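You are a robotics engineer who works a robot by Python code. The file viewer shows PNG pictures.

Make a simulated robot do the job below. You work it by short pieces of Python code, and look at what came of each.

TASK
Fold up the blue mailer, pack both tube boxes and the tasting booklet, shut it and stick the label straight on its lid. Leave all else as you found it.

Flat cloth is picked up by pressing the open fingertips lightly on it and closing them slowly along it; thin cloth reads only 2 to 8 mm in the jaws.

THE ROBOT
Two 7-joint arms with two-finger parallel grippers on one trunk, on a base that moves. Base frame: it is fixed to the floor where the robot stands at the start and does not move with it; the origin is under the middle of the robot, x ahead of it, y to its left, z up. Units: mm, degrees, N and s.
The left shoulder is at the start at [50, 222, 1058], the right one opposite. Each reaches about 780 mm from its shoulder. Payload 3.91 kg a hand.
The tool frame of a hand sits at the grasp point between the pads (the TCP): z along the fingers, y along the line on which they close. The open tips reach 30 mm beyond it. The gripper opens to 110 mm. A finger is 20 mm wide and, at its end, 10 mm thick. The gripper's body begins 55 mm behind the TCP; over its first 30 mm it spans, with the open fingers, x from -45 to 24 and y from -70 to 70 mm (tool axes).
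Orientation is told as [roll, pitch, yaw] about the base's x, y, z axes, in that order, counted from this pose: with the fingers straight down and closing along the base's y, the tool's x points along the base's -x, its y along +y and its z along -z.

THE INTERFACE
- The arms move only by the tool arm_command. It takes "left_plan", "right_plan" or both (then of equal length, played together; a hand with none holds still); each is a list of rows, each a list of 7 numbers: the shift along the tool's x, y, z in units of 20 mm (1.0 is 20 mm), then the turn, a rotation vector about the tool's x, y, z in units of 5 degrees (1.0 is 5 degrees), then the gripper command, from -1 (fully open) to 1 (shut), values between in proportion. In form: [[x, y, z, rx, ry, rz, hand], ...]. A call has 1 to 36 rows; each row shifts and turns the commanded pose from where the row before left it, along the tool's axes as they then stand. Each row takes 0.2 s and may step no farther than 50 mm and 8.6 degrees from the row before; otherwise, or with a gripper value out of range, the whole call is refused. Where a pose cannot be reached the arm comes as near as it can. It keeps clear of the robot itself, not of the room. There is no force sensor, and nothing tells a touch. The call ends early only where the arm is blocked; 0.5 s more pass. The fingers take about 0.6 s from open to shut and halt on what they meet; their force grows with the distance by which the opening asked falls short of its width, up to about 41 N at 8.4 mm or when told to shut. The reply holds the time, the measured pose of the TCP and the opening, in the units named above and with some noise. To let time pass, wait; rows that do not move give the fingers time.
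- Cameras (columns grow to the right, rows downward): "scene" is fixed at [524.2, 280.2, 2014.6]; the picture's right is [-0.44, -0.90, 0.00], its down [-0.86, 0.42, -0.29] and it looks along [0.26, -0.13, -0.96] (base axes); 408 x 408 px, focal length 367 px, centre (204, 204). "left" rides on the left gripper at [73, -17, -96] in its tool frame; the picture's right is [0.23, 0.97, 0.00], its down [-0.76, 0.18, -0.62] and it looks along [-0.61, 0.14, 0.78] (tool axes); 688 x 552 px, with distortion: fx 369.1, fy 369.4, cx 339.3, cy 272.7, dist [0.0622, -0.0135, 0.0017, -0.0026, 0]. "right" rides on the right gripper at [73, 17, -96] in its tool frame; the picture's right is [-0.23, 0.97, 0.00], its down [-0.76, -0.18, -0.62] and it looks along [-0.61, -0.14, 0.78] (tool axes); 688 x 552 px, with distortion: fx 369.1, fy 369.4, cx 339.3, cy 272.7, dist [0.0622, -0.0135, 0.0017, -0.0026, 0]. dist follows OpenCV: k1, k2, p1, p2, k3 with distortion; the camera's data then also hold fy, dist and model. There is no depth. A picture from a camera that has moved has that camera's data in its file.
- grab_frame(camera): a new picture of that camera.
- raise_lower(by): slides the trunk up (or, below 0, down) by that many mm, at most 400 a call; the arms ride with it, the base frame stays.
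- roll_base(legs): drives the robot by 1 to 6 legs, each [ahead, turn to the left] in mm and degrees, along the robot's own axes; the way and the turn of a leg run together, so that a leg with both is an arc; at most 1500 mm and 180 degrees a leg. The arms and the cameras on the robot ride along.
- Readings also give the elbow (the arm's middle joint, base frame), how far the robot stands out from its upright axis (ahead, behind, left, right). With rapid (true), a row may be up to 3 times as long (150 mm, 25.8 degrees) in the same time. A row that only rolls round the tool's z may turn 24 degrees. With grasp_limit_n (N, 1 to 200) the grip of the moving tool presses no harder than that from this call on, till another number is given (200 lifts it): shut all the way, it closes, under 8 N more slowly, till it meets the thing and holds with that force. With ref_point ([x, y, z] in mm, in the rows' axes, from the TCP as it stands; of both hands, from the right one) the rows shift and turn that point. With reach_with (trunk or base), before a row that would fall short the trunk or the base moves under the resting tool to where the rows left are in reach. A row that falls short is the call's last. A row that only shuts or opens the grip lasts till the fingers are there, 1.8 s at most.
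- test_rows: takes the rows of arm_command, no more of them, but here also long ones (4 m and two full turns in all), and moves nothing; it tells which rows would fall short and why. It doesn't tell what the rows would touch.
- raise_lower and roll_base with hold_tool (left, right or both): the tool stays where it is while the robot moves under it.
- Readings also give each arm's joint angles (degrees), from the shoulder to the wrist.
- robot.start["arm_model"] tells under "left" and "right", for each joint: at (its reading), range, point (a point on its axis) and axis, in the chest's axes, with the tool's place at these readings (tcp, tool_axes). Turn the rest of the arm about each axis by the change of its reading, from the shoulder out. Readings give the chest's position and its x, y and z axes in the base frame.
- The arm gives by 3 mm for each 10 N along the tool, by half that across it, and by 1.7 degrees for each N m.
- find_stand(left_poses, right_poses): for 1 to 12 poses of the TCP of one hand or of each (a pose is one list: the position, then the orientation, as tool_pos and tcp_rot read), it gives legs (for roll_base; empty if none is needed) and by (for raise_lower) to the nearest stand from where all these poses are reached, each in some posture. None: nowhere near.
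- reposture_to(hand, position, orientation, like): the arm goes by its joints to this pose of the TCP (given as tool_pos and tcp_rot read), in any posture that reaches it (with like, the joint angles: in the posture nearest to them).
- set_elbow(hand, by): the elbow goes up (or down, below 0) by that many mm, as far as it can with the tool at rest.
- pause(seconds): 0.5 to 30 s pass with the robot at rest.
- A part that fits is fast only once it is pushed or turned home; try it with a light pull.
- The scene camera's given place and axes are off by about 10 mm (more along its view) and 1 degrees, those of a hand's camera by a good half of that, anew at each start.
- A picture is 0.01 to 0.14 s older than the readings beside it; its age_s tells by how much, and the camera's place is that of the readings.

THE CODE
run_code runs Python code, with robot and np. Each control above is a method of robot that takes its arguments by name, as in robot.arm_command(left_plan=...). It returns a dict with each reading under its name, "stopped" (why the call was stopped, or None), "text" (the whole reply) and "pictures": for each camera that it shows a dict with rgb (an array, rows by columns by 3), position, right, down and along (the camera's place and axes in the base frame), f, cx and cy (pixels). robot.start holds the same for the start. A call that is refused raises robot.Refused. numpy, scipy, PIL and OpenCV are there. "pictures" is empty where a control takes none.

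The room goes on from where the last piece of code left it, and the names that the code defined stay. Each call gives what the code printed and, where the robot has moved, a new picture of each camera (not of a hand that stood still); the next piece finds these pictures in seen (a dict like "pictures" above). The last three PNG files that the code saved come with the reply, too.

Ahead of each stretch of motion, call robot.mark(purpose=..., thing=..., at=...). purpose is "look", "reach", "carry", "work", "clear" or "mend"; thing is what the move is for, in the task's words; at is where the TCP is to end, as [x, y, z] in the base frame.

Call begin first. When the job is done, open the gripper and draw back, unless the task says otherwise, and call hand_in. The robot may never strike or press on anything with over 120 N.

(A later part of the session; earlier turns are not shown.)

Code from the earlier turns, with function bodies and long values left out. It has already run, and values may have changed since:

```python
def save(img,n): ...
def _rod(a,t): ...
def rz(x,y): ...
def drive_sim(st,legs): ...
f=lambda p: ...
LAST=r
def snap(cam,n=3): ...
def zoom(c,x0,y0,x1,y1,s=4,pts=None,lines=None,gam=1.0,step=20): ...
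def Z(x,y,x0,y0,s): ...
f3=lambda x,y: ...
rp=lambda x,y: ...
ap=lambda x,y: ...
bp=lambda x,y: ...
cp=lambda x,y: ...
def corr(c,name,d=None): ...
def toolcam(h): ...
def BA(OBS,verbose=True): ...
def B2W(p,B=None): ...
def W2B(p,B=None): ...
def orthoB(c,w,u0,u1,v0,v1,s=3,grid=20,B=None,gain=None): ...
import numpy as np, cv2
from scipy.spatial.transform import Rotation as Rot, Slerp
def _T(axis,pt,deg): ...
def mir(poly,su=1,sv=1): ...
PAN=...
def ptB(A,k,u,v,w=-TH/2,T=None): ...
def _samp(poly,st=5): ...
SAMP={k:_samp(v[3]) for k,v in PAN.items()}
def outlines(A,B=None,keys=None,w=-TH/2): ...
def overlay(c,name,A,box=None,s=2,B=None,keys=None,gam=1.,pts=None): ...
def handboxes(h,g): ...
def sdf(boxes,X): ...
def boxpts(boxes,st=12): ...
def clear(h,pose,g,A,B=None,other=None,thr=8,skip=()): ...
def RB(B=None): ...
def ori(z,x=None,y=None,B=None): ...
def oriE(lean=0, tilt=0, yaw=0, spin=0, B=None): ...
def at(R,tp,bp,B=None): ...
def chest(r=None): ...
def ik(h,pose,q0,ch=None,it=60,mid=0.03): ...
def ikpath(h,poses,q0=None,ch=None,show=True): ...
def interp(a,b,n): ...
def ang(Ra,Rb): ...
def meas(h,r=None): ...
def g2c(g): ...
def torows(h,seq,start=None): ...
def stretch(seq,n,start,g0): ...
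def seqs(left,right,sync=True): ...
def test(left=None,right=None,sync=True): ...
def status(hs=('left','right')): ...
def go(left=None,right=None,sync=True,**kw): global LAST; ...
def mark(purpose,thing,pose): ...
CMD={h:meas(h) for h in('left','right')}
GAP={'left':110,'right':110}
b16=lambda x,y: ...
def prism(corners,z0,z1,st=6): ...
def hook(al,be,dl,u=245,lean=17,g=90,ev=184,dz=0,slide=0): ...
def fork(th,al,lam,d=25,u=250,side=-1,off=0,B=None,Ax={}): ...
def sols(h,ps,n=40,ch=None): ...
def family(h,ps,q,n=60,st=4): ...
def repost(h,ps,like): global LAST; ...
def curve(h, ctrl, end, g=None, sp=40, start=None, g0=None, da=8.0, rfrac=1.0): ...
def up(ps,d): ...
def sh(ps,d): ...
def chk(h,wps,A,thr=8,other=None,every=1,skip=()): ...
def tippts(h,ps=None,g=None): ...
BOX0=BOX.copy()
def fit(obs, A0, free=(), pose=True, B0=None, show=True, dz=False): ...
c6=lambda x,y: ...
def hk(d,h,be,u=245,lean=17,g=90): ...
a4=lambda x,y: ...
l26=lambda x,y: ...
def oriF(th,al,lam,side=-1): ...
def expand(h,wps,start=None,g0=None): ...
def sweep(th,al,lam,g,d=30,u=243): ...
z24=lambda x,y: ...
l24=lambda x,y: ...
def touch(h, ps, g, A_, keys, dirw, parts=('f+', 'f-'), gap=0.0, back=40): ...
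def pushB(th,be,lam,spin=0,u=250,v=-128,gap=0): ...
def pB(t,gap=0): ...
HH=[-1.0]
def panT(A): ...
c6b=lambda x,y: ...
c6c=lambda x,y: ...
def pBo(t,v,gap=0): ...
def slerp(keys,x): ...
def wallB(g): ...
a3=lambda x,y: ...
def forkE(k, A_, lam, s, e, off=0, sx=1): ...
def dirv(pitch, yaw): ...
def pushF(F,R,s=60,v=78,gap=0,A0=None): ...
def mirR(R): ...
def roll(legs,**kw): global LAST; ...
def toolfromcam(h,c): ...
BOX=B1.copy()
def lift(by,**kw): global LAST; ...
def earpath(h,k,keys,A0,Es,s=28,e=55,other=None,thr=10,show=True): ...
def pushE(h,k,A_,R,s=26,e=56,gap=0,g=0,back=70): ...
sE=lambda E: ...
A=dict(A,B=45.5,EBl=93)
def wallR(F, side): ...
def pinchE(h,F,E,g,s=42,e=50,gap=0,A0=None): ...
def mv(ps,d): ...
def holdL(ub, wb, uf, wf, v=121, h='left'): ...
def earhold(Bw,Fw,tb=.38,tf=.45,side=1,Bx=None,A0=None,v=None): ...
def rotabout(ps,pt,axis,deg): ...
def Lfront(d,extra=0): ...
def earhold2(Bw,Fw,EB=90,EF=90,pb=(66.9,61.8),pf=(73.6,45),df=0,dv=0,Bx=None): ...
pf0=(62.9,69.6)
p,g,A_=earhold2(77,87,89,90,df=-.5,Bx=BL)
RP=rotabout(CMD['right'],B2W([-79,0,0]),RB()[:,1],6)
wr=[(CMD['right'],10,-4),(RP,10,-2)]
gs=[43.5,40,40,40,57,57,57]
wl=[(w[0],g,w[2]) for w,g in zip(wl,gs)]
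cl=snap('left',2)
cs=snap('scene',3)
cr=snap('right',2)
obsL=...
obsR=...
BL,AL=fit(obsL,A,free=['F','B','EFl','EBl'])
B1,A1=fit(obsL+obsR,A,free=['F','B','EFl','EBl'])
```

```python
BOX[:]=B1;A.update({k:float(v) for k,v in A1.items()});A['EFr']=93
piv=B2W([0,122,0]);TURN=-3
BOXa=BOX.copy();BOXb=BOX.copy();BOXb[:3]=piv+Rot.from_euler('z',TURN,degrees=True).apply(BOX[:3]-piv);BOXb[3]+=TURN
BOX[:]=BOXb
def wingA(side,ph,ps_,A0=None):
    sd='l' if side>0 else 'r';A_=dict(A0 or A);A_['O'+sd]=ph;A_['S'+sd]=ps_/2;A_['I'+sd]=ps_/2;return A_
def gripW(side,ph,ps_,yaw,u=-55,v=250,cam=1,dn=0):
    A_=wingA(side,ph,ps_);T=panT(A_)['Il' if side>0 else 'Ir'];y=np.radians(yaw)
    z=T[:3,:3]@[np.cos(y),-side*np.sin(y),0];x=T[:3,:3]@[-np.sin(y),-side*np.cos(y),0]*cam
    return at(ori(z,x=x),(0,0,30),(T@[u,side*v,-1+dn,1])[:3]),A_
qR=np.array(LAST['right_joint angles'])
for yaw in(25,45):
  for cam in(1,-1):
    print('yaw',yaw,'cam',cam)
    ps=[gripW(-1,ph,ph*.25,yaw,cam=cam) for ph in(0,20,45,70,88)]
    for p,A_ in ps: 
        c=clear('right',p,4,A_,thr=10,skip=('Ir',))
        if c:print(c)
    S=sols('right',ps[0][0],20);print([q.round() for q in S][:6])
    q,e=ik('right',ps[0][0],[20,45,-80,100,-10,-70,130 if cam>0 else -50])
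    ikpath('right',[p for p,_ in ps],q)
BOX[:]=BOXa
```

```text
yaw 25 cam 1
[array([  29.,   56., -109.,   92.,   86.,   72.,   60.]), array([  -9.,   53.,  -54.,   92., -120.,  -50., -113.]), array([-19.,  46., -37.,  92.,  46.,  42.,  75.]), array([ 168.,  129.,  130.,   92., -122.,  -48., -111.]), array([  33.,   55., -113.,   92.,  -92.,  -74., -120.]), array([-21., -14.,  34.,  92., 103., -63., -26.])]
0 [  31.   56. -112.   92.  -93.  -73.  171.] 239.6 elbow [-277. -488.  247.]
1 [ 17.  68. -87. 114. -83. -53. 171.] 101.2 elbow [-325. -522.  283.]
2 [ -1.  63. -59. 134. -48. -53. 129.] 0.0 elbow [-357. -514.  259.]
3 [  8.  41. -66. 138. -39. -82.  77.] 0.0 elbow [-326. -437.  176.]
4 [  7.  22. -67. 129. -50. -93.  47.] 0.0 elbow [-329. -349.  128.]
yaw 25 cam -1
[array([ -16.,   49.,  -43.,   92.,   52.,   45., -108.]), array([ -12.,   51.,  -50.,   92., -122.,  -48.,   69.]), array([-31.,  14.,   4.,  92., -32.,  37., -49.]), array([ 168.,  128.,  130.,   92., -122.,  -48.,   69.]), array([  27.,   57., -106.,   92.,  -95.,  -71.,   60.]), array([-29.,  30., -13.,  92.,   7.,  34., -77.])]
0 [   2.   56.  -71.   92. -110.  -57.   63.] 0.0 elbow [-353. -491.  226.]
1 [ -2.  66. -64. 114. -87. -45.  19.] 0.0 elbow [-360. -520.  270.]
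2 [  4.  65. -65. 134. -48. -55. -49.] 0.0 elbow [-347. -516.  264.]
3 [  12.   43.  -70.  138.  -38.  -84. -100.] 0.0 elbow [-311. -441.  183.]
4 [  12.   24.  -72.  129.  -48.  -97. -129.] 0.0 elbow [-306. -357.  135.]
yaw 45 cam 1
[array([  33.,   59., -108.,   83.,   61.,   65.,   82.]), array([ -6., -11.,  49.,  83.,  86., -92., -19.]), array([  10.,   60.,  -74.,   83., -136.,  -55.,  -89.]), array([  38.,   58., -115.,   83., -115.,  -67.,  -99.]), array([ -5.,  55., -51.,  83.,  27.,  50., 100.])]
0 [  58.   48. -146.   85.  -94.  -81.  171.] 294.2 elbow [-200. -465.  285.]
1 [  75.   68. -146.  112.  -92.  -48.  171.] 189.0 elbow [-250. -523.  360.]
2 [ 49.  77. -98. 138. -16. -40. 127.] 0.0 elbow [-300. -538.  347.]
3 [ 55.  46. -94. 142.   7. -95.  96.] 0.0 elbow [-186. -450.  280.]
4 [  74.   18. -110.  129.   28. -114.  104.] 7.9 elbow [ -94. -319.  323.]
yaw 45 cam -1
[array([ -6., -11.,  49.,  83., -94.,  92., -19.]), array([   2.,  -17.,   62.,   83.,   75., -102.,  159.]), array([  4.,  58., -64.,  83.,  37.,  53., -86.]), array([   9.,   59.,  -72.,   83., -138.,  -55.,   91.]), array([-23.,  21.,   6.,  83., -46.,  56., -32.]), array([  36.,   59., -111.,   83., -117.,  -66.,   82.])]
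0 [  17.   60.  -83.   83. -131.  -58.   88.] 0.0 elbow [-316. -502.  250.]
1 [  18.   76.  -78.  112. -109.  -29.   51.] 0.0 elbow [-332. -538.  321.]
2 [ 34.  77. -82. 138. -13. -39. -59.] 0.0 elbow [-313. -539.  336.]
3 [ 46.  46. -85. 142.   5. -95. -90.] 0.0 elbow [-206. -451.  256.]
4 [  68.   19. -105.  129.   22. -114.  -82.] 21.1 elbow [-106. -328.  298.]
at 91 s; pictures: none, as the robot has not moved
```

```python
TURN=-2.6
BOXb=BOXa.copy();BOXb[:3]=piv+Rot.from_euler('z',TURN,degrees=True).apply(BOXa[:3]-piv);BOXb[3]+=TURN
def pushW(h,ph,ps_,tilt,u,d,g=0,lean=0,gap=0,A0=None):
    # the finger nearer the box's middle pushes the inner wall's outer face, d from the spine
    side=1 if h=='left' else -1;k='Il' if side>0 else 'Ir';A_=wingA(side,ph,ps_,A0);T=panT(A_)[k]
    R=oriE(lean=lean,tilt=-side*tilt);sy=np.sign(R[:,1]@RB()[:,1]*-side)
    ps=at(R,(0,sy*(g/2+4.5),30),(T@[u,side*(211+d),0,1])[:3])
    return touch(h,ps,g,A_,[k],RB()@T[:3,2],parts=('f+' if sy>0 else 'f-',),gap=gap,back=45),A_
def rampW(h,ph,ps_,tilt,u,dep=16,dr=0,A0=None):
    # the wing's free edge lies on the back of the shut fingers, dep from their tip
    side=1 if h=='left' else -1;k='Il' if side>0 else 'Ir';A_=wingA(side,ph,ps_,A0);T=panT(A_)[k]
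    R=oriE(tilt=-side*tilt);sy=np.sign(R[:,1]@RB()[:,1]*-side)
    return at(R,(0,sy*9,30-dep),(T@[u,side*(287-dr),-2,1])[:3]),A_
BOX[:]=BOXb
print('table edge at u',[W2B(B2W([-97,v0,0],BOX0)).round(1) for v0 in(-280,-100,140,300)])
W1=[rampW('right',*a) for a in[(0,0,30,-65),(6,2,30,-65),(14,5,30,-65),(24,8,30,-65),(36,12,30,-65,18)]]
W1+=[pushW('right',*a) for a in[(50,17,32,-60,59),(63,23,32,-52,58),(75,30,32,-43,57),(85,42,30,-34,56)]]
for p,A_ in W1: print(A_['Or'],W2B(p[0]).round(),clear('right',p,0,A_,other=(CMD['left'],56),thr=12))
ikpath('right',[p for p,_ in W1],[70,40,-90,90,60,-70,50])
BOX[:]=BOXa
```

```text
table edge at u [array([ -45.1, -305.3,    0. ]), array([ -47.6, -125.3,    0. ]), array([-50.9, 114.7,   0. ]), array([-53.1, 274.7,   0. ])]
0 [ -65. -302.    6.] {'f+:Ir': -1.0, 'f-:Ir': 5.9}
6 [ -65. -301.   25.] {'f+:Ir': -1.0, 'f-:Ir': 6.3}
14 [ -65. -296.   51.] {'f+:Ir': -1.0, 'f-:Ir': 6.8}
24 [ -65. -283.   81.] {'f+:Ir': -1.0, 'f-:Ir': 7.5}
36 [ -65. -260.  112.] {'f+:Ir': -0.6, 'f-:Ir': 8.4}
50 [ -60. -228.  141.] {'f+:Ir': 0.0, 'f-:Ir': 8.7}
63 [ -52. -191.  157.] {'f+:Ir': 0.0, 'f-:Ir': 7.3}
75 [ -43. -154.  162.] {'f+:Ir': 0.0, 'f-:Ir': 5.4}
85 [ -34. -118.  155.] {'f+:Ir': 0.0, 'f-:Ir': 3.7}
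0 [ 48.  69. -85.  97. 104. -46.  13.] 0.0 elbow [-274. -521.  325.]
1 [ 48.  71. -82. 100. 102. -49.  16.] 0.0 elbow [-281. -525.  331.]
2 [ 48.  73. -78. 105. 101. -52.  20.] 0.0 elbow [-286. -529.  339.]
3 [ 50.  74. -76. 109. 100. -55.  25.] 0.0 elbow [-288. -531.  346.]
4 [ 52.  73. -73. 114.  98. -58.  33.] 0.0 elbow [-283. -530.  348.]
5 [ 55.  70. -71. 117.  98. -61.  39.] 0.0 elbow [-268. -524.  344.]
6 [ 57.  64. -70. 117.  95. -63.  47.] 0.0 elbow [-242. -509.  334.]
7 [ 59.  57. -70. 116.  91. -65.  54.] 0.0 elbow [-213. -488.  323.]
8 [ 61.  49. -73. 113.  86. -66.  60.] 0.0 elbow [-183. -460.  312.]
at 91 s; pictures: none, as the robot has not moved
```

```python
Zw=np.array([0,0,1.])
L1=rotabout(CMD['left'],piv,Zw,TURN);gL=GAP['left']
R1=rotabout(CMD['right'],piv,Zw,TURN-.9)
BOX[:]=BOXb
nF=RB()@panT(A)['F'][:3,2];sF=-R1[1][:,2]
o3=mv(R1,nF*(84-10)/2-nF*1)
pre=sh(W1[0][0],(0,-13,0))
o4=mv(o3,sF*46)
wr=[(R1,10,-2),(mv(R1,nF*15),40,-2),(o3,84,-2),(o4,84,-2)]+curve('right',[o4[0]+RB()@[-3,-40,25],B2W([-66,-325,130])],pre,0,sp=30,start=o4,g0=84,rfrac=.9)
for i,(ps,g) in enumerate(expand('right',wr)):
    if i>=6: print('R',i,W2B(ps[0]).round(),clear('right',ps,g,A,thr=12,other=(L1,gL)))
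test(left=[(L1,gL,-2)],right=wr,sync=False)
```

```text
R 6 [-56. -85. 101.] {'f+:F': 5.1}
R 7 [-59. -85. 124.] {}
R 8 [ -60. -107.  131.] {}
R 9 [ -61. -130.  133.] {}
R 10 [ -62. -153.  133.] {}
R 11 [ -62. -176.  130.] {}
R 12 [ -63. -198.  126.] {}
R 13 [ -63. -221.  120.] {}
R 14 [ -64. -242.  112.] {}
R 15 [ -64. -262.  101.] {}
R 16 [ -65. -281.   88.] {}
R 17 [ -65. -297.   71.] {}
R 18 [ -65. -308.   51.] {}
R 19 [ -65. -314.   29.] {'f+:Ir': 6.8, 'f-:Ir': 8.9}
R 20 [ -65. -315.    6.] {'f+:Ir': 8.2}
21 rows: every row is in reach
at 91 s; pictures: scene
```

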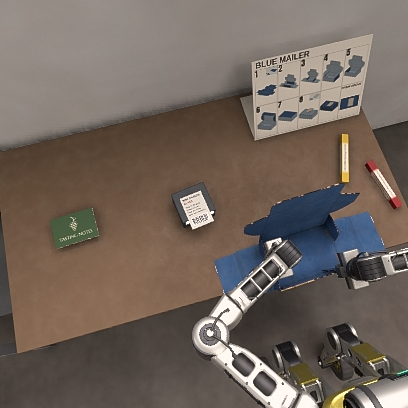

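```python
mark('reach','right wing of the mailer',pre)
go(left=[(L1,gL,-2)],right=wr,sync=False)
cl=snap('left',2);cs=snap('scene',3);cr=snap('right',2)
save(overlay(cl,'left',A,(0,0,688,400),1.6,gam=.7),'l.png');save(overlay(cs,'scene',A,(200,165,408,325),5),'s.png');save(overlay(cr,'right',A,(0,0,688,400),1.6,gam=.7),'r.png')
```

```text
left joints allow a turn about the tool's z of: [140.0, -220.0]
right joints allow a turn about the tool's z of: [160.0, -180.0]
t 96.6 rows 21
left tcpB [ -0.8 121.9 108. ] meas-cmd [ 1.4 -0.2  7.2] rot [ 0.1 -0.6  0.2] g 55.9 q [75.5, 38.5, -92.7, 102.6, 73.0, -79.7, -26.1]
right tcpB [ -64.2 -315.9    5.4] meas-cmd [ 0.8 -1.1 -0.2] rot [0.2 0.  0. ] g 0.0 q [46.1, 69.9, -82.2, 95.6, 105.6, -47.6, 9.7]
at 97 s; pictures: scene, right, l.png, s.png, r.png
```

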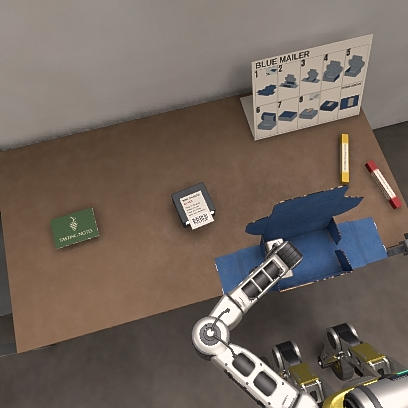

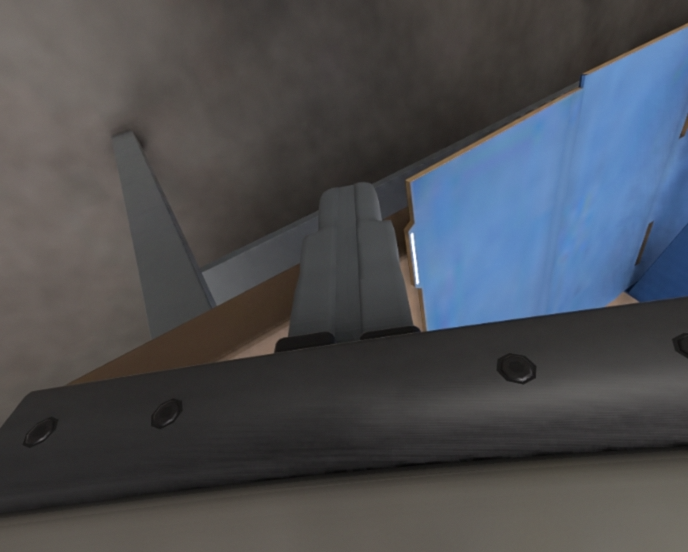

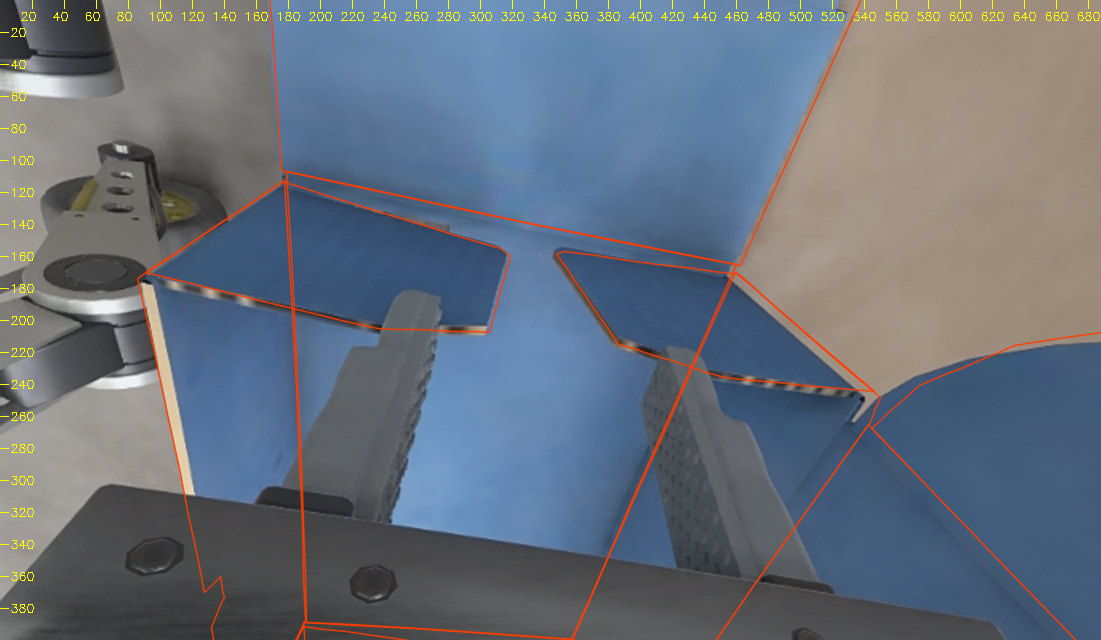

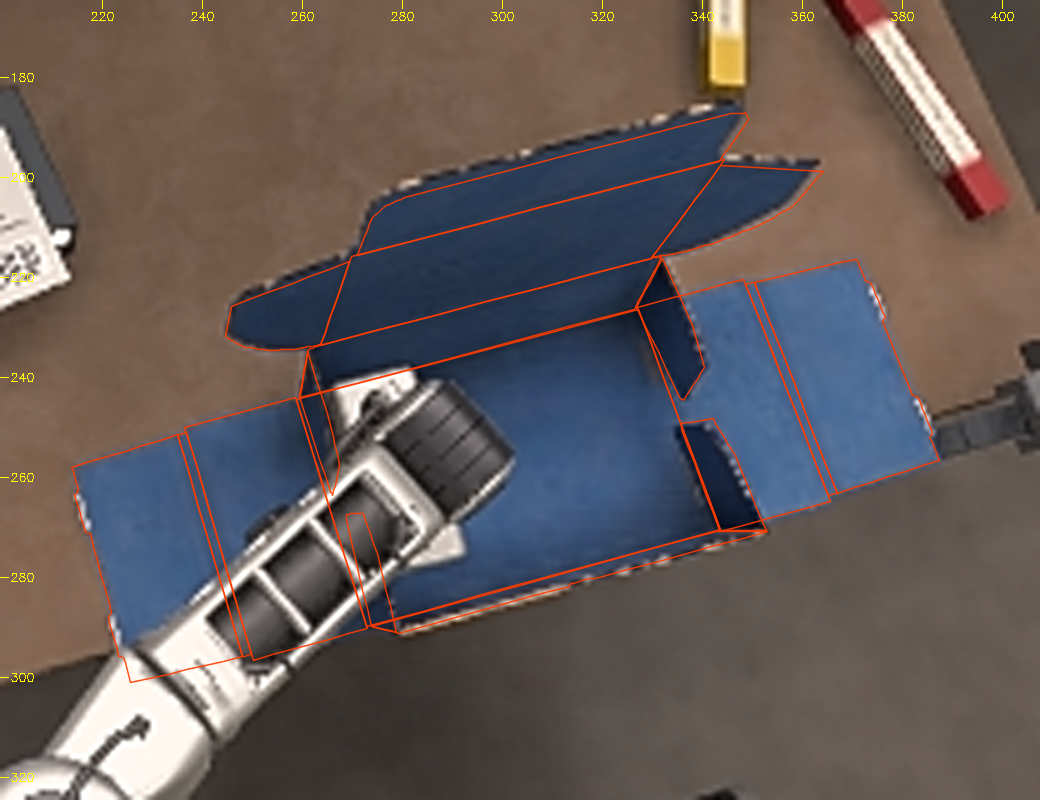

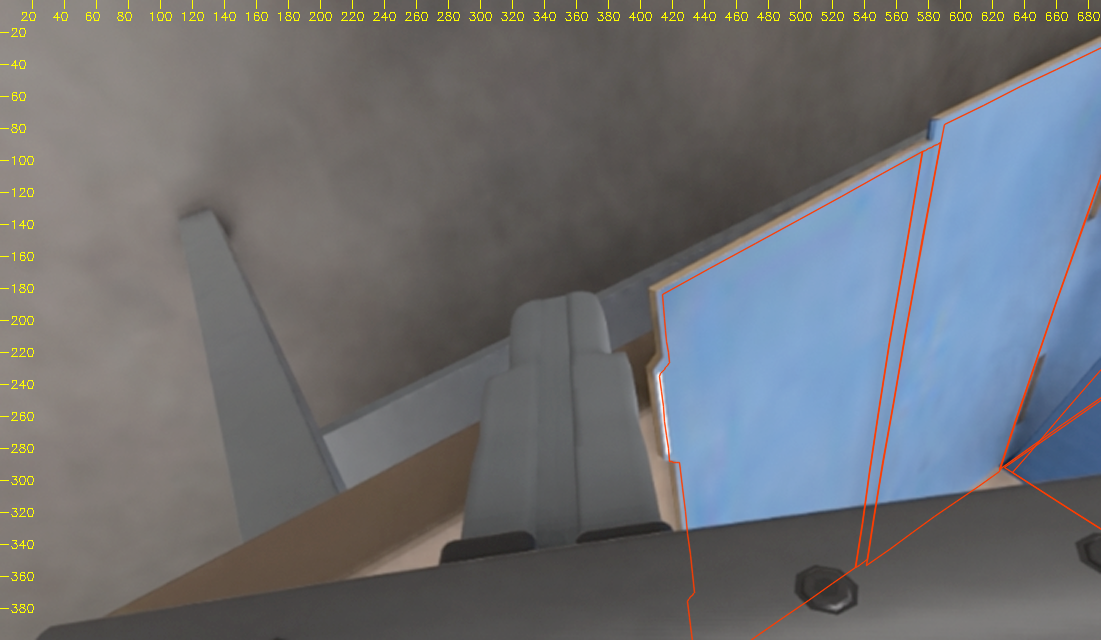

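```python
BOX[:3]=B2W([-.8,-.7,0]);BOX[2]=782
W1=[rampW('right',*a) for a in[(0,0,30,-65),(6,2,30,-65,16,.5),(14,5,30,-65,16,1),(24,8,30,-65,16,1),(36,12,30,-64,18,1)]]
mark('work','right side wall of the mailer',W1[-1][0])
go(right=[(p,0,-1) for p,_ in W1])
A_=W1[-1][1]
cl=snap('left',2);cs=snap('scene',3);cr=snap('right',2)
save(overlay(cl,'left',A_,(0,0,688,400),1.6,gam=.7),'l.png');save(overlay(cs,'scene',A_,(200,165,408,325),5),'s.png');save(overlay(cr,'right',A_,(0,0,688,400),1.6,gam=.7),'r.png')
```

```text
right joints allow a turn about the tool's z of: [140.0, -200.0]
t 98.1 rows 5
right tcpB [ -63.2 -259.4  109.1] meas-cmd [ 0.8 -0.1 -1.9] rot [ 0.  -0.1  0. ] g 0.0 q [55.4, 73.6, -76.9, 113.8, 98.8, -57.0, 31.9]
at 98 s; pictures: scene, right, l.png, s.png, r.png
```

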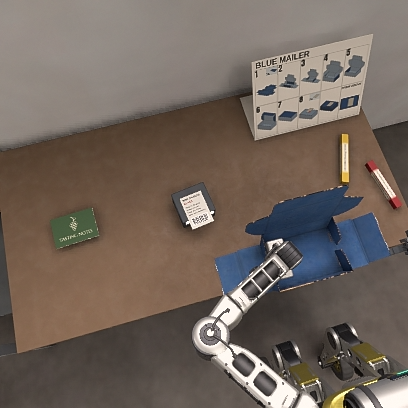

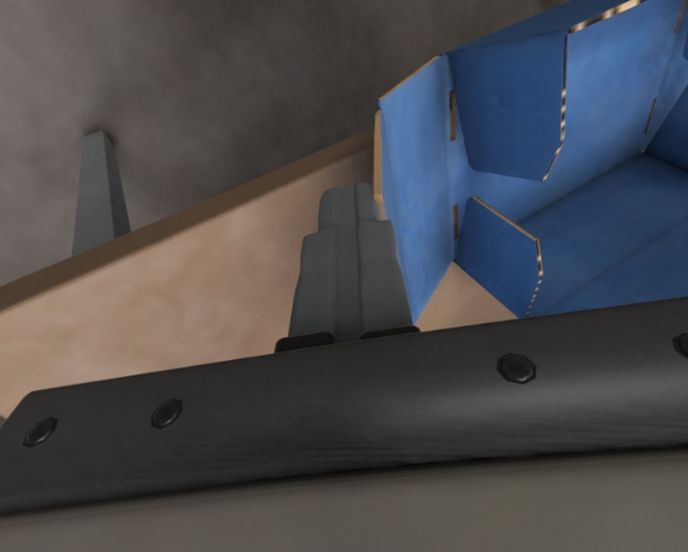

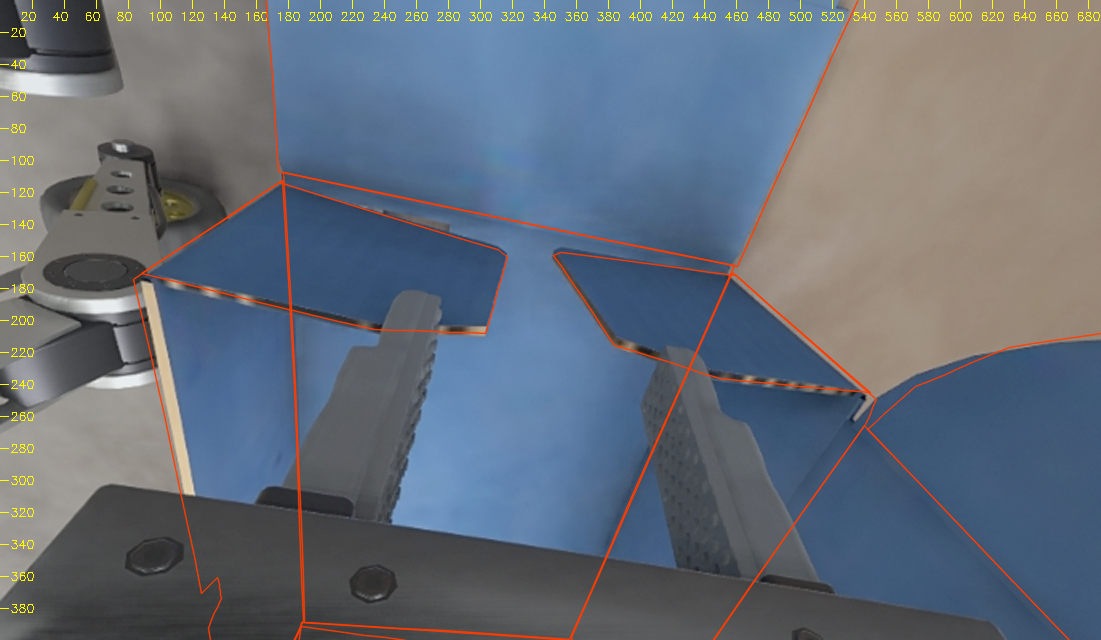

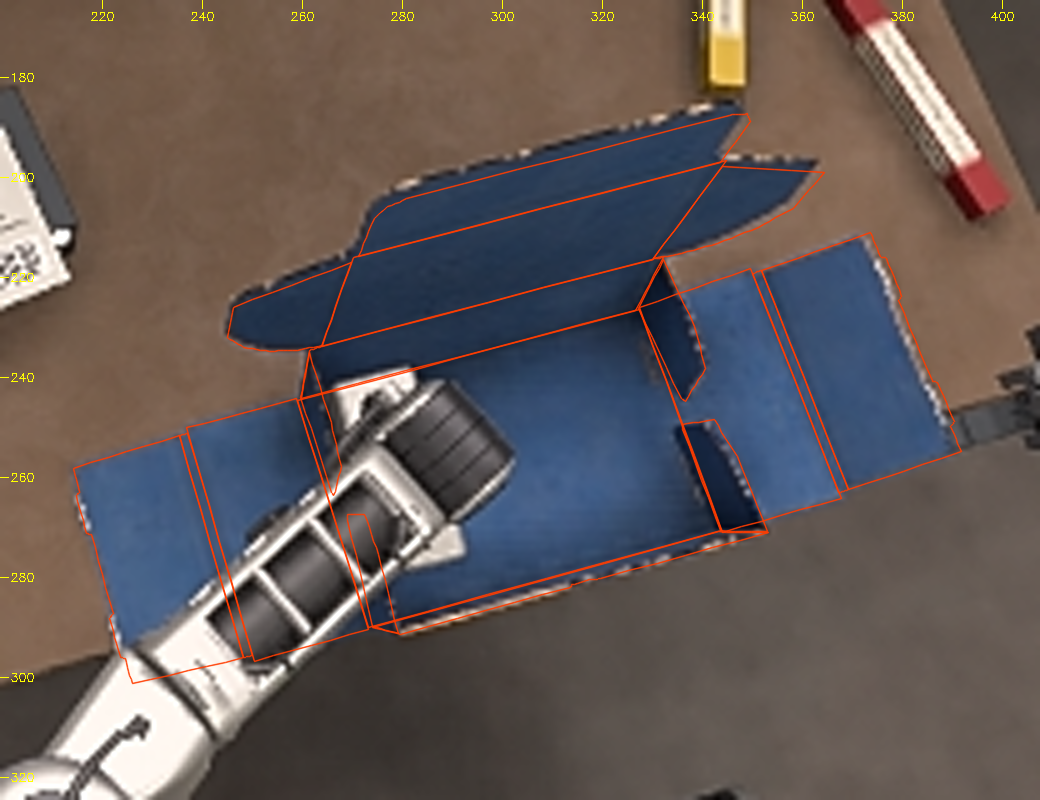

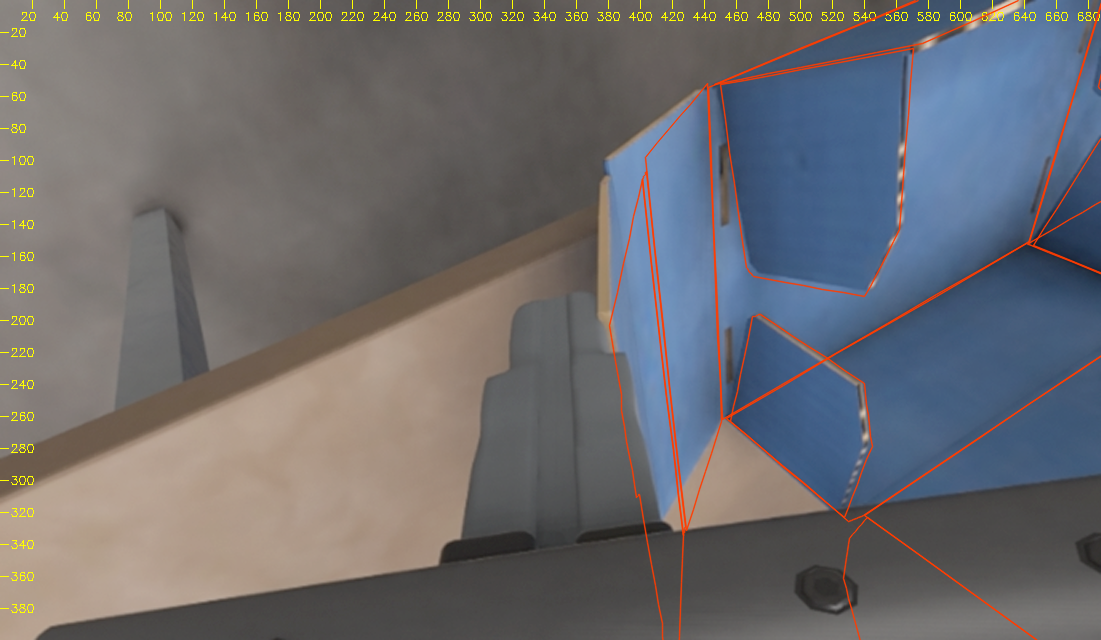

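```python
obsR=[('right',cr,'Or',-80.4,-204.7,(380,101)),('right',cr,'Or',80.4,-204.7,(413.5,322)),('right',cr,'Ir',-73.6,-287,(380.5,199)),('right',cr,'base',-25.4,-121.3,(450.5,141)),('right',cr,'base',25.4,-121.3,(453,205))]
def fitW(obs,A0,side,pose=False,free=()):
    sd='l' if side>0 else 'r';return fit(obs,A0,free=['O'+sd,'S'+sd,'I'+sd]+list(free),pose=pose)
_,A1=fitW(obsR,wingA(-1,27,28),-1)
ph0=A1['Or'];ps0=A1['Sr']+A1['Ir']
T=panT(A1)['Ir'];print('tip on the inner wall',(np.linalg.inv(T)@np.c_[W2B(tippts('right'))+[0,9,0],np.ones(4)].T).T.round(1))
W2=[pushW('right',*a) for a in[(41,36,32,-60,56,0),(54,45,32,-52,52,22),(66,53,31,-44,49,46),(77,60,30,-36,47,70),(85,68,26,-30,47,72)]]
gs=[0,22,46,70,72]
for (p,A_),g in zip(W2,gs): print(A_['Or'],W2B(p[0]).round(),clear('right',p,g,A_,other=(CMD['left'],56),thr=25))
test(right=[(p,g,-1) for (p,_),g in zip(W2,gs)])
```

```text
box [551.87 -94.46 782.   -10.23] shift in box frame [0. 0. 0.] {'B': 76.7, 'lid': 6.0, 'Dr': 9.8, 'EBr': 90.0, 'EBl': 88.1, 'F': 83.0, 'EFl': 93.0, 'EFr': 93.0, 'Or': 27.1, 'Sr': 27.9, 'Ir': -0.3} res [1.1 5.7 2.5 0.7 0.9]
tip on the inner wall [[ -72.5 -266.4   -5.2    1. ]
 [ -72.5 -266.4   -5.2    1. ]
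 [ -53.7 -266.4   -5.2    1. ]
 [ -53.7 -266.4   -5.2    1. ]]
41 [ -60. -226.  133.] {'f+:Ir': 0.0, 'f-:Ir': 8.1}
54 [ -52. -199.  139.] {'f+:Ir': 0.0, 'f-:Ir': 22.9}
66 [ -44. -175.  134.] {'f+:Ir': 0.0}
77 [ -36. -158.  123.] {'f+:Ir': 0.0}
85 [ -30. -138.  116.] {'f+:Ir': 0.0, 'f-:Or': 23.5, 'f-:Sr': 23.7}
5 rows: every row is in reach
at 98 s; pictures: scene
```

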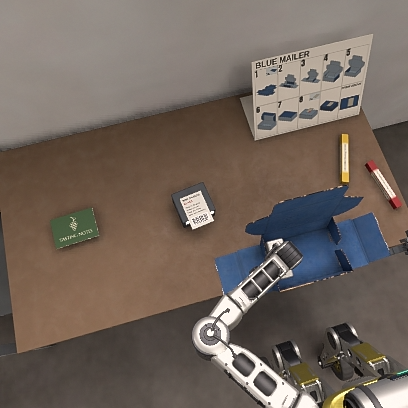

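```python
mark('work','right side wall of the mailer',W2[-1][0])
go(right=[(p,g,-1) for (p,_),g in zip(W2,gs)])
A_=W2[-1][1]
cl=snap('left',2);cs=snap('scene',3);cr=snap('right',2)
save(overlay(cl,'left',A_,(0,0,688,400),1.6,gam=.7),'l.png');save(overlay(cs,'scene',A_,(200,165,408,325),5),'s.png');save(overlay(cr,'right',A_,(0,0,688,400),1.6,gam=.7),'r.png')
```

```text
right joints allow a turn about the tool's z of: [110.0, -230.0]
t 99.9 rows 5
right tcpB [ -30.  -138.7  117.3] meas-cmd [-0.  -1.1  1.3] rot [-0.2 -0.3  0.4] g 72.0 q [62.9, 50.2, -80.3, 110.5, 83.6, -63.1, 57.0]
at 100 s; pictures: scene, right, l.png, s.png, r.png
```

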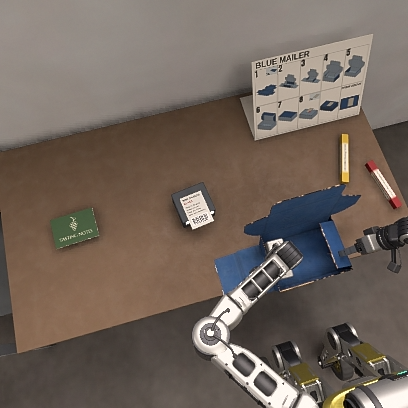

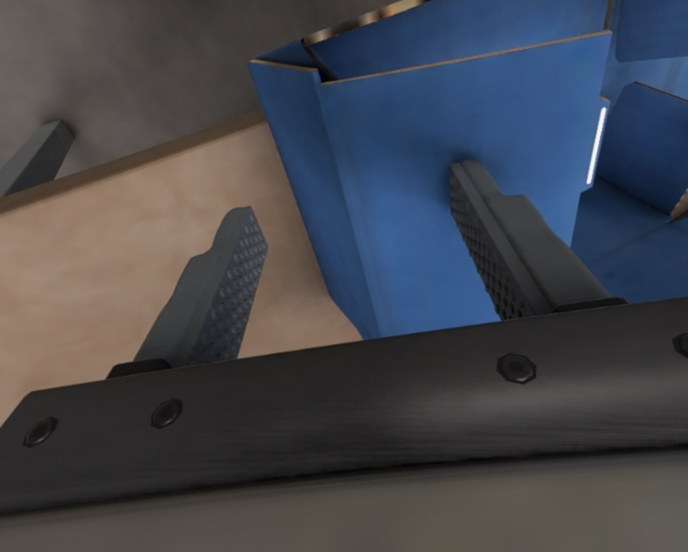

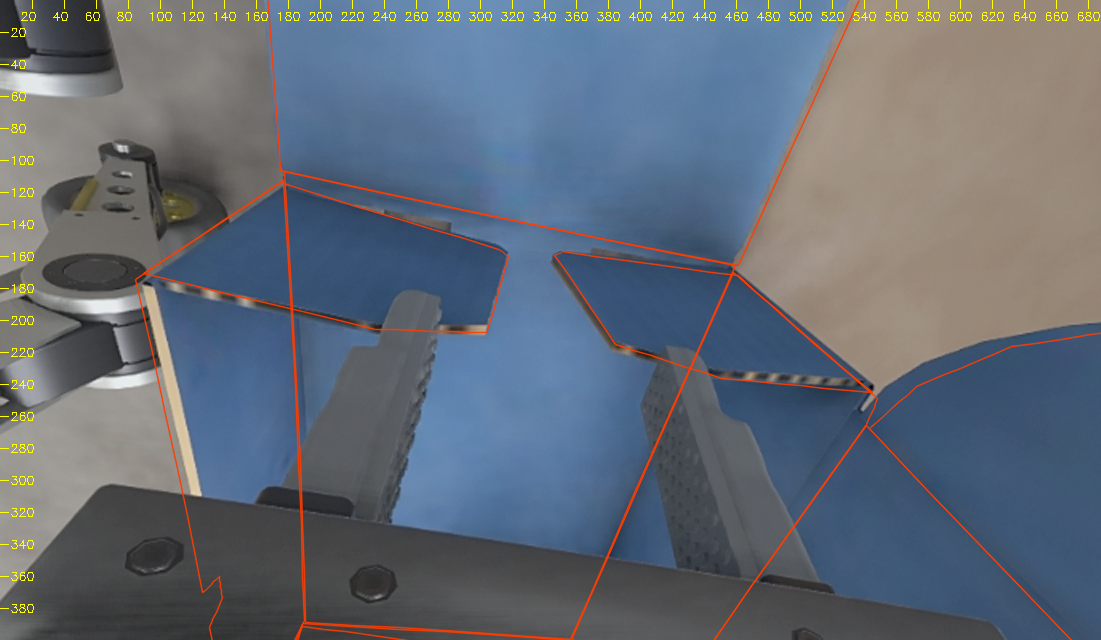

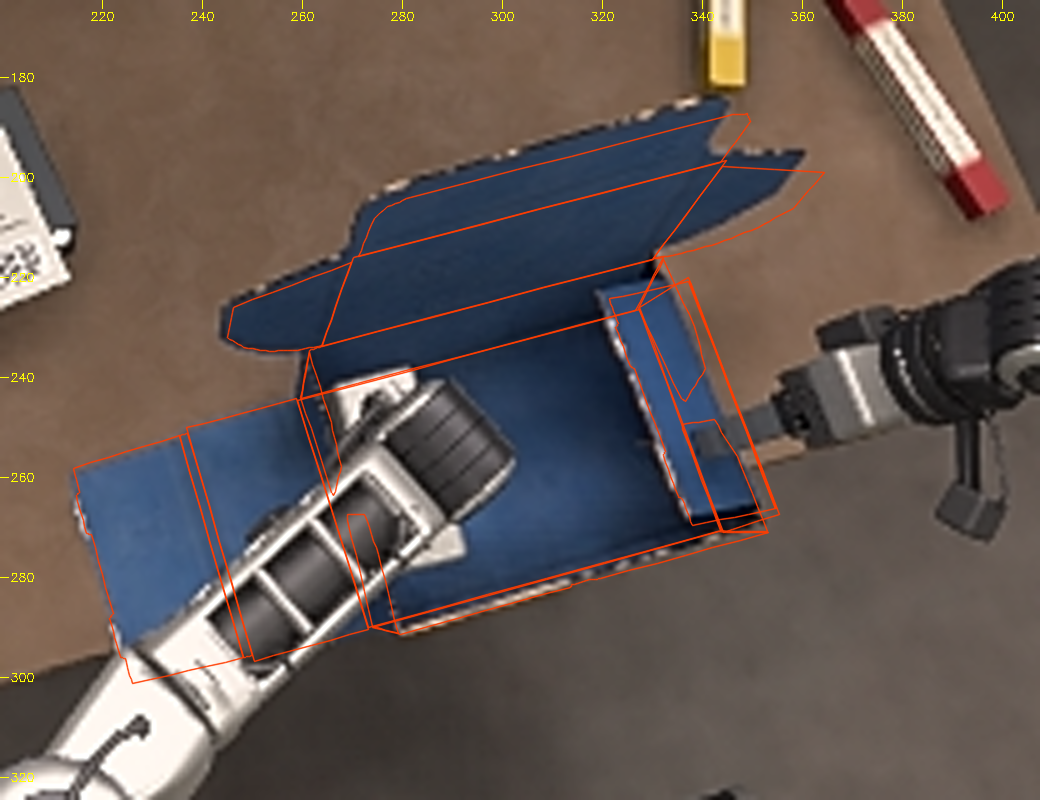

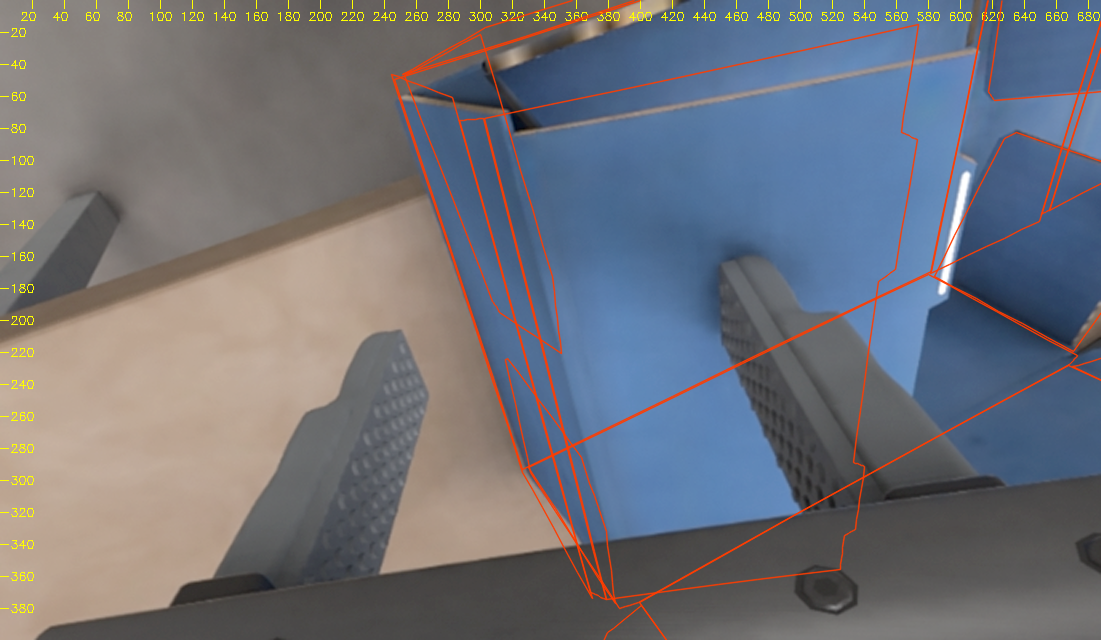

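```python
save(zoom(cr,230,0,460,130,5,gam=.55),'r1.png');save(zoom(cr,500,0,688,260,4,gam=.6),'r2.png')
```

```text
at 100 s; pictures: r1.png, r2.png
```

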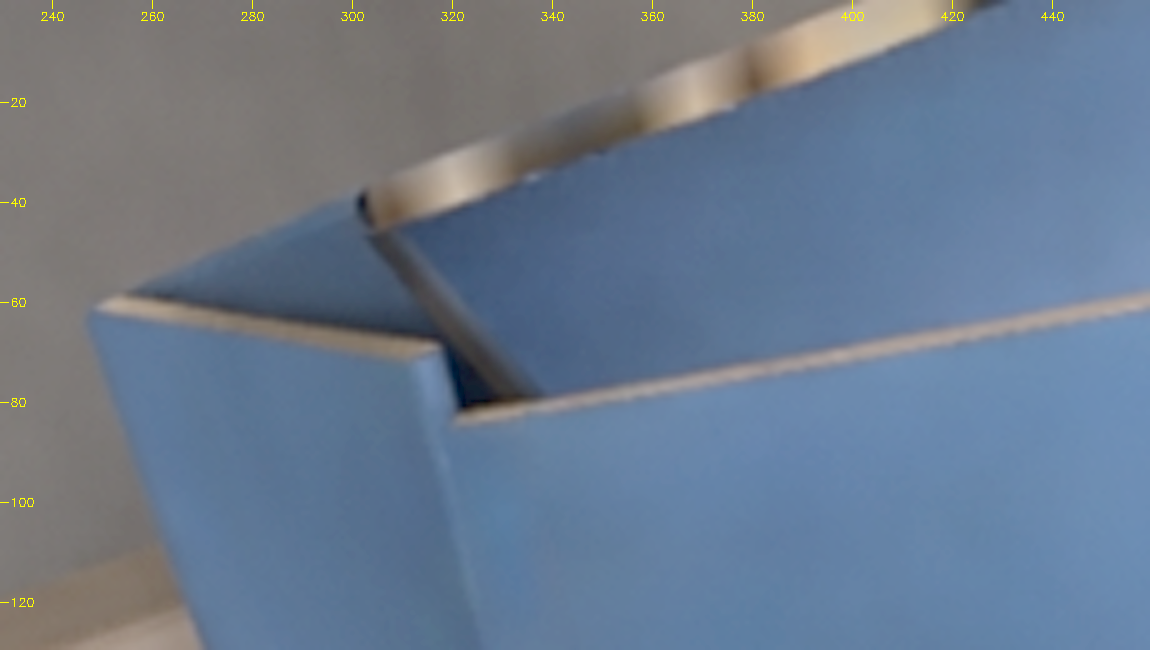

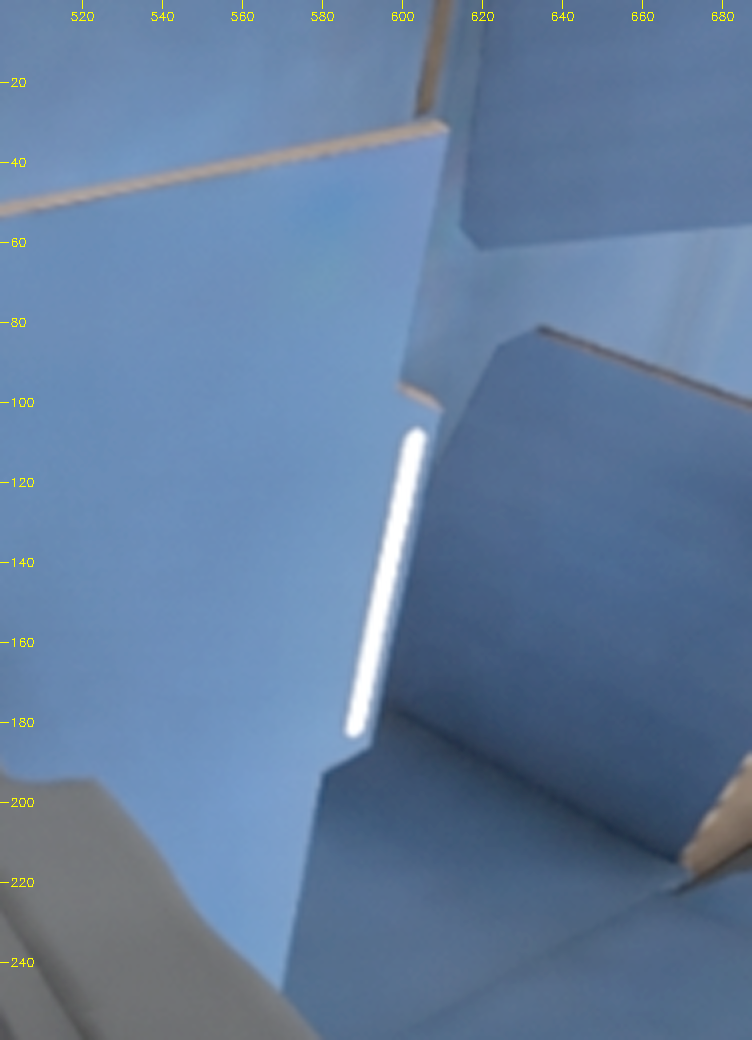

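```python
obsR=[('right',cr,'Or',-80.4,-125.3,(248,61.5),-2),('right',cr,'Or',-80.4,-204.7,(312,71.5),-2),('right',cr,'Or',80.4,-125.3,(328,294),-2),('right',cr,'Ir',-73.6,-287,(612,32.5),-2),('right',cr,'Ir',-57,-287,(599,96),-2),('right',cr,'Ir',-27,-287,(580,192.5),-2),('right',cr,'F',-157.7,-122.6,(303,37),-2),('right',cr,'F',-157.7,-122.6,(305,46))]
obsL=[('left',cl,'base',-79,122.6,(177.5,114)),('left',cl,'base',79,122.6,(458,167.5)),('left',cl,'EFl',-139.3,197.3,(303.5,204),-2),('left',cl,'EFl',-139.3,197.3,(303,209.5)),('left',cl,'EFl',-86,197.3,(317,158),-2),('left',cl,'F',-157.7,122.6,(89,175.5),-2),
('left',cl,'EBl',139.3,197.3,(385,213),-2),('left',cl,'EBl',86,197.3,(345,160),-2)]
BL,AL=fit(obsL,A,free=['F','B','EFl','EBl'])
B1,A1=fitW(obsR+obsL,wingA(-1,89,55),-1,pose=True,free=['F','B','EFl','EBl'])
BR,AR=fitW(obsR,wingA(-1,89,55),-1,pose=True,free=['F'])
save(overlay(cr,'right',A1,(200,0,688,400),2.2,gam=.7,B=B1),'r.png')
```

```text
box [553.21 -94.15 782.    -9.4 ] shift in box frame [1.3 0.5 0. ] {'B': 76.4, 'lid': 6.0, 'Dr': 9.8, 'EBr': 90.0, 'EBl': 89.1, 'F': 84.0, 'EFl': 93.7, 'EFr': 93.0} res [1.1 0.1 2.3 1.8 0.3 4.8 1.3 1.5]
box [554.49 -94.2  782.    -8.95] shift in box frame [2.5 0.7 0. ] {'B': 76.6, 'lid': 6.0, 'Dr': 9.8, 'EBr': 90.0, 'EBl': 89.3, 'F': 83.4, 'EFl': 93.5, 'EFr': 93.0, 'Or': 92.6, 'Sr': 3.1, 'Ir': 49.4} res [3.3 0.3 5.1 2.8 2.3 0.2 0.6 0.8 1.1 1.3 1.5 1.  0.7 6.  1.2 1.3]
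box [555.23 -94.87 782.    -9.27] shift in box frame [3.4 0.2 0. ] {'B': 76.7, 'lid': 6.0, 'Dr': 9.8, 'EBr': 90.0, 'EBl': 88.1, 'F': 83.3, 'EFl': 93.0, 'EFr': 93.0, 'Or': 92.7, 'Sr': 9.7, 'Ir': 43.2} res [3.4 0.8 5.8 1.8 2.6 0.5 0.5 0.9]
at 100 s; pictures: r.png
```

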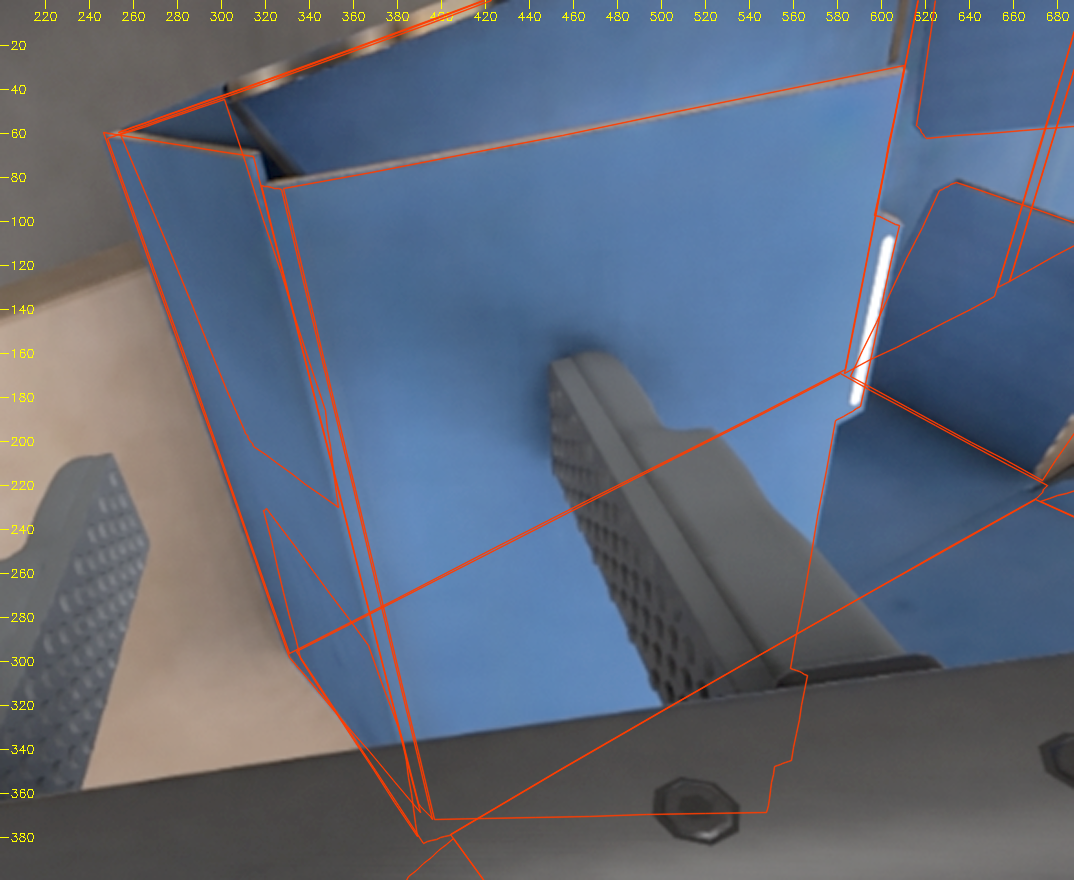

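```python
BOX[:]=[554.4,-94.4,782,-9.2];A.update(B=76.5,F=83.7,EBl=89.2,EFl=93.6)
def under(k,su,pt,Bx,A_):
    T=np.linalg.inv(panT(A_)[k]);x=T@np.r_[W2B(pt,Bx),1];return (abs(x[0])-79,abs(x[1])-122.6)
pm=meas('left');g=LAST['left_grip_width']
pb=under('EBl',1,pm[0]+pm[1]@[0,g/2+7.5,30.6],BL,AL);pf=under('EFl',-1,pm[0]+pm[1]@[0,-g/2-7.5,30.6],BL,AL);print(pb,pf)
pa_,ga,_=earhold2(AL['B'],AL['F'],AL['EBl'],AL['EFl'],pb=pb,pf=pf,Bx=BL);print(W2B(pa_[0]),ga,W2B(pm[0]),g)
wl=[]
for t in(1/3,2/3,1):
    p,g_,A_=earhold2(AL['B']+t*(87.5-AL['B']),AL['F']+t*(87.5-AL['F']),AL['EBl'],AL['EFl']-2*t,pb=pb,pf=pf,Bx=BL)
    c=CMD['left'];Q=p[1]@pa_[1].T;wl.append(((c[0]+p[0]-pa_[0],Q@c[1]),GAP['left']+g_-ga,-1));print(W2B(wl[-1][0][0]).round(1),round(wl[-1][1],1),(RB().T@wl[-1][0][1][:,2]).round(2))
A2=dict(A,B=87.5,F=87.5);print(clear('left',up(wl[-1][0],7),wl[-1][1],A2,thr=10))
def tuckW(h,ph,ps_,tilt,u,d,marg=1.,A0=None):
    side=1 if h=='left' else -1;ko='Ol' if side>0 else 'Or'
    for g in np.arange(90,2,-.5):
        p,A_=pushW(h,ph,ps_,tilt,u,d,g=g,A0=A0) if g==90 else (None,A_)
        if g==90: p90=p;yin=RB()[:,1]*-side;yv=p[1][:,1]*np.sign(p[1][:,1]@yin);fo='f-' if p[1][:,1]@yin>0 else 'f+'
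        ps=(p90[0]+yv*(90-g)/2,p90[1]);X=B2W((SAMP[ko]@panT(A_)[ko].T)[:,:3])
        if sdf(handboxes(h,g)[fo],(X-ps[0])@ps[1]).min()-1<marg: break
    return ps,g,A_
W3=[tuckW('right',*a,A0=A2) for a in[(91,68,25,-27,39,8),(90.5,85,22,-24,42,3),(90,102,18,-21,44,1),(90,120,14,-19,46,.5),(90,138,9,-17,47,.5),(90,155,5,-16,48,.5),(90,168,2,-15,49,0),(90,179,0,-15,52,0)]]
for p,g,A_ in W3: print(A_['Sr']*2,W2B(p[0]).round(1),g,clear('right',p,g,A_,other=(CMD['left'],56),thr=10))
test(left=wl,right=[(CMD['right'],72,-1)]+[(p,g,-1) for p,g,_ in W3],sync=False)
```

```text
(np.float64(66.88035494524539), np.float64(57.85061915921156)) (np.float64(69.02942346002891), np.float64(53.94348245470562))
[  0.33902017 121.86802374 106.48585011] 56.307400090156904 [  0.34078249 121.11244307 106.5       ] 56.1
[ -2.7 122.7  98.9] 50.4 [ 0.03 -0.   -1.  ]
[ -3.4 123.   96.9] 44.0 [-0. -0. -1.]
[ -3.6 123.3  94.7] 38.0 [-0.05 -0.   -1.  ]
{'f+:EBl': -0.5, 'f-:EFl': -1.9}
68.0 [ -27.  -123.5  114.5] 49.0 {'f+:Ir': 0.0, 'f-:Or': 7.8, 'f-:Sr': 7.9}
85.0 [ -24.  -117.2  106.1] 50.0 {'f+:Ir': 0.0, 'f-:EFr': 7.7, 'f-:Or': 3.0, 'f-:Sr': 6.8}
102.0 [ -21.  -113.4   96.2] 48.5 {'f+:Ir': 0.0, 'f-:EFr': 6.0, 'f-:Or': 0.9, 'f-:Sr': 6.4}
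120.0 [ -19.  -111.5   85. ] 45.0 {'f+:Ir': 0.0, 'f-:EFr': 5.2, 'f-:Or': 0.1, 'f-:Sr': 6.5}
138.0 [ -17.  -112.6   75.5] 39.0 {'f+:Ir': 0.0, 'f-:EFr': 5.9, 'f-:Or': 0.5, 'f-:Sr': 6.3}
155.0 [ -16.  -115.4   67.1] 28.0 {'f+:Ir': 0.0, 'f-:EFr': 5.7, 'f-:Or': 0.2, 'f-:Sr': 4.1}
168.0 [ -15.  -118.2   62.3] 18.5 {'f+:EFr': 9.2, 'f+:Sr': 8.6, 'f+:Ir': 0.0, 'f-:EFr': 5.2, 'f-:Or': -0.4, 'f-:Sr': 1.7, 'f-:Ir': 8.5}
179.0 [ -15.  -121.6   57.1] 10.0 {'f+:EFr': 1.6, 'f+:Or': 8.2, 'f+:Sr': 1.4, 'f+:Ir': 0.0, 'f-:EFr': 5.4, 'f-:Or': -0.2, 'f-:Sr': 0.3, 'f-:Ir': 7.1}
9 rows: every row is in reach
at 100 s; pictures: scene
```

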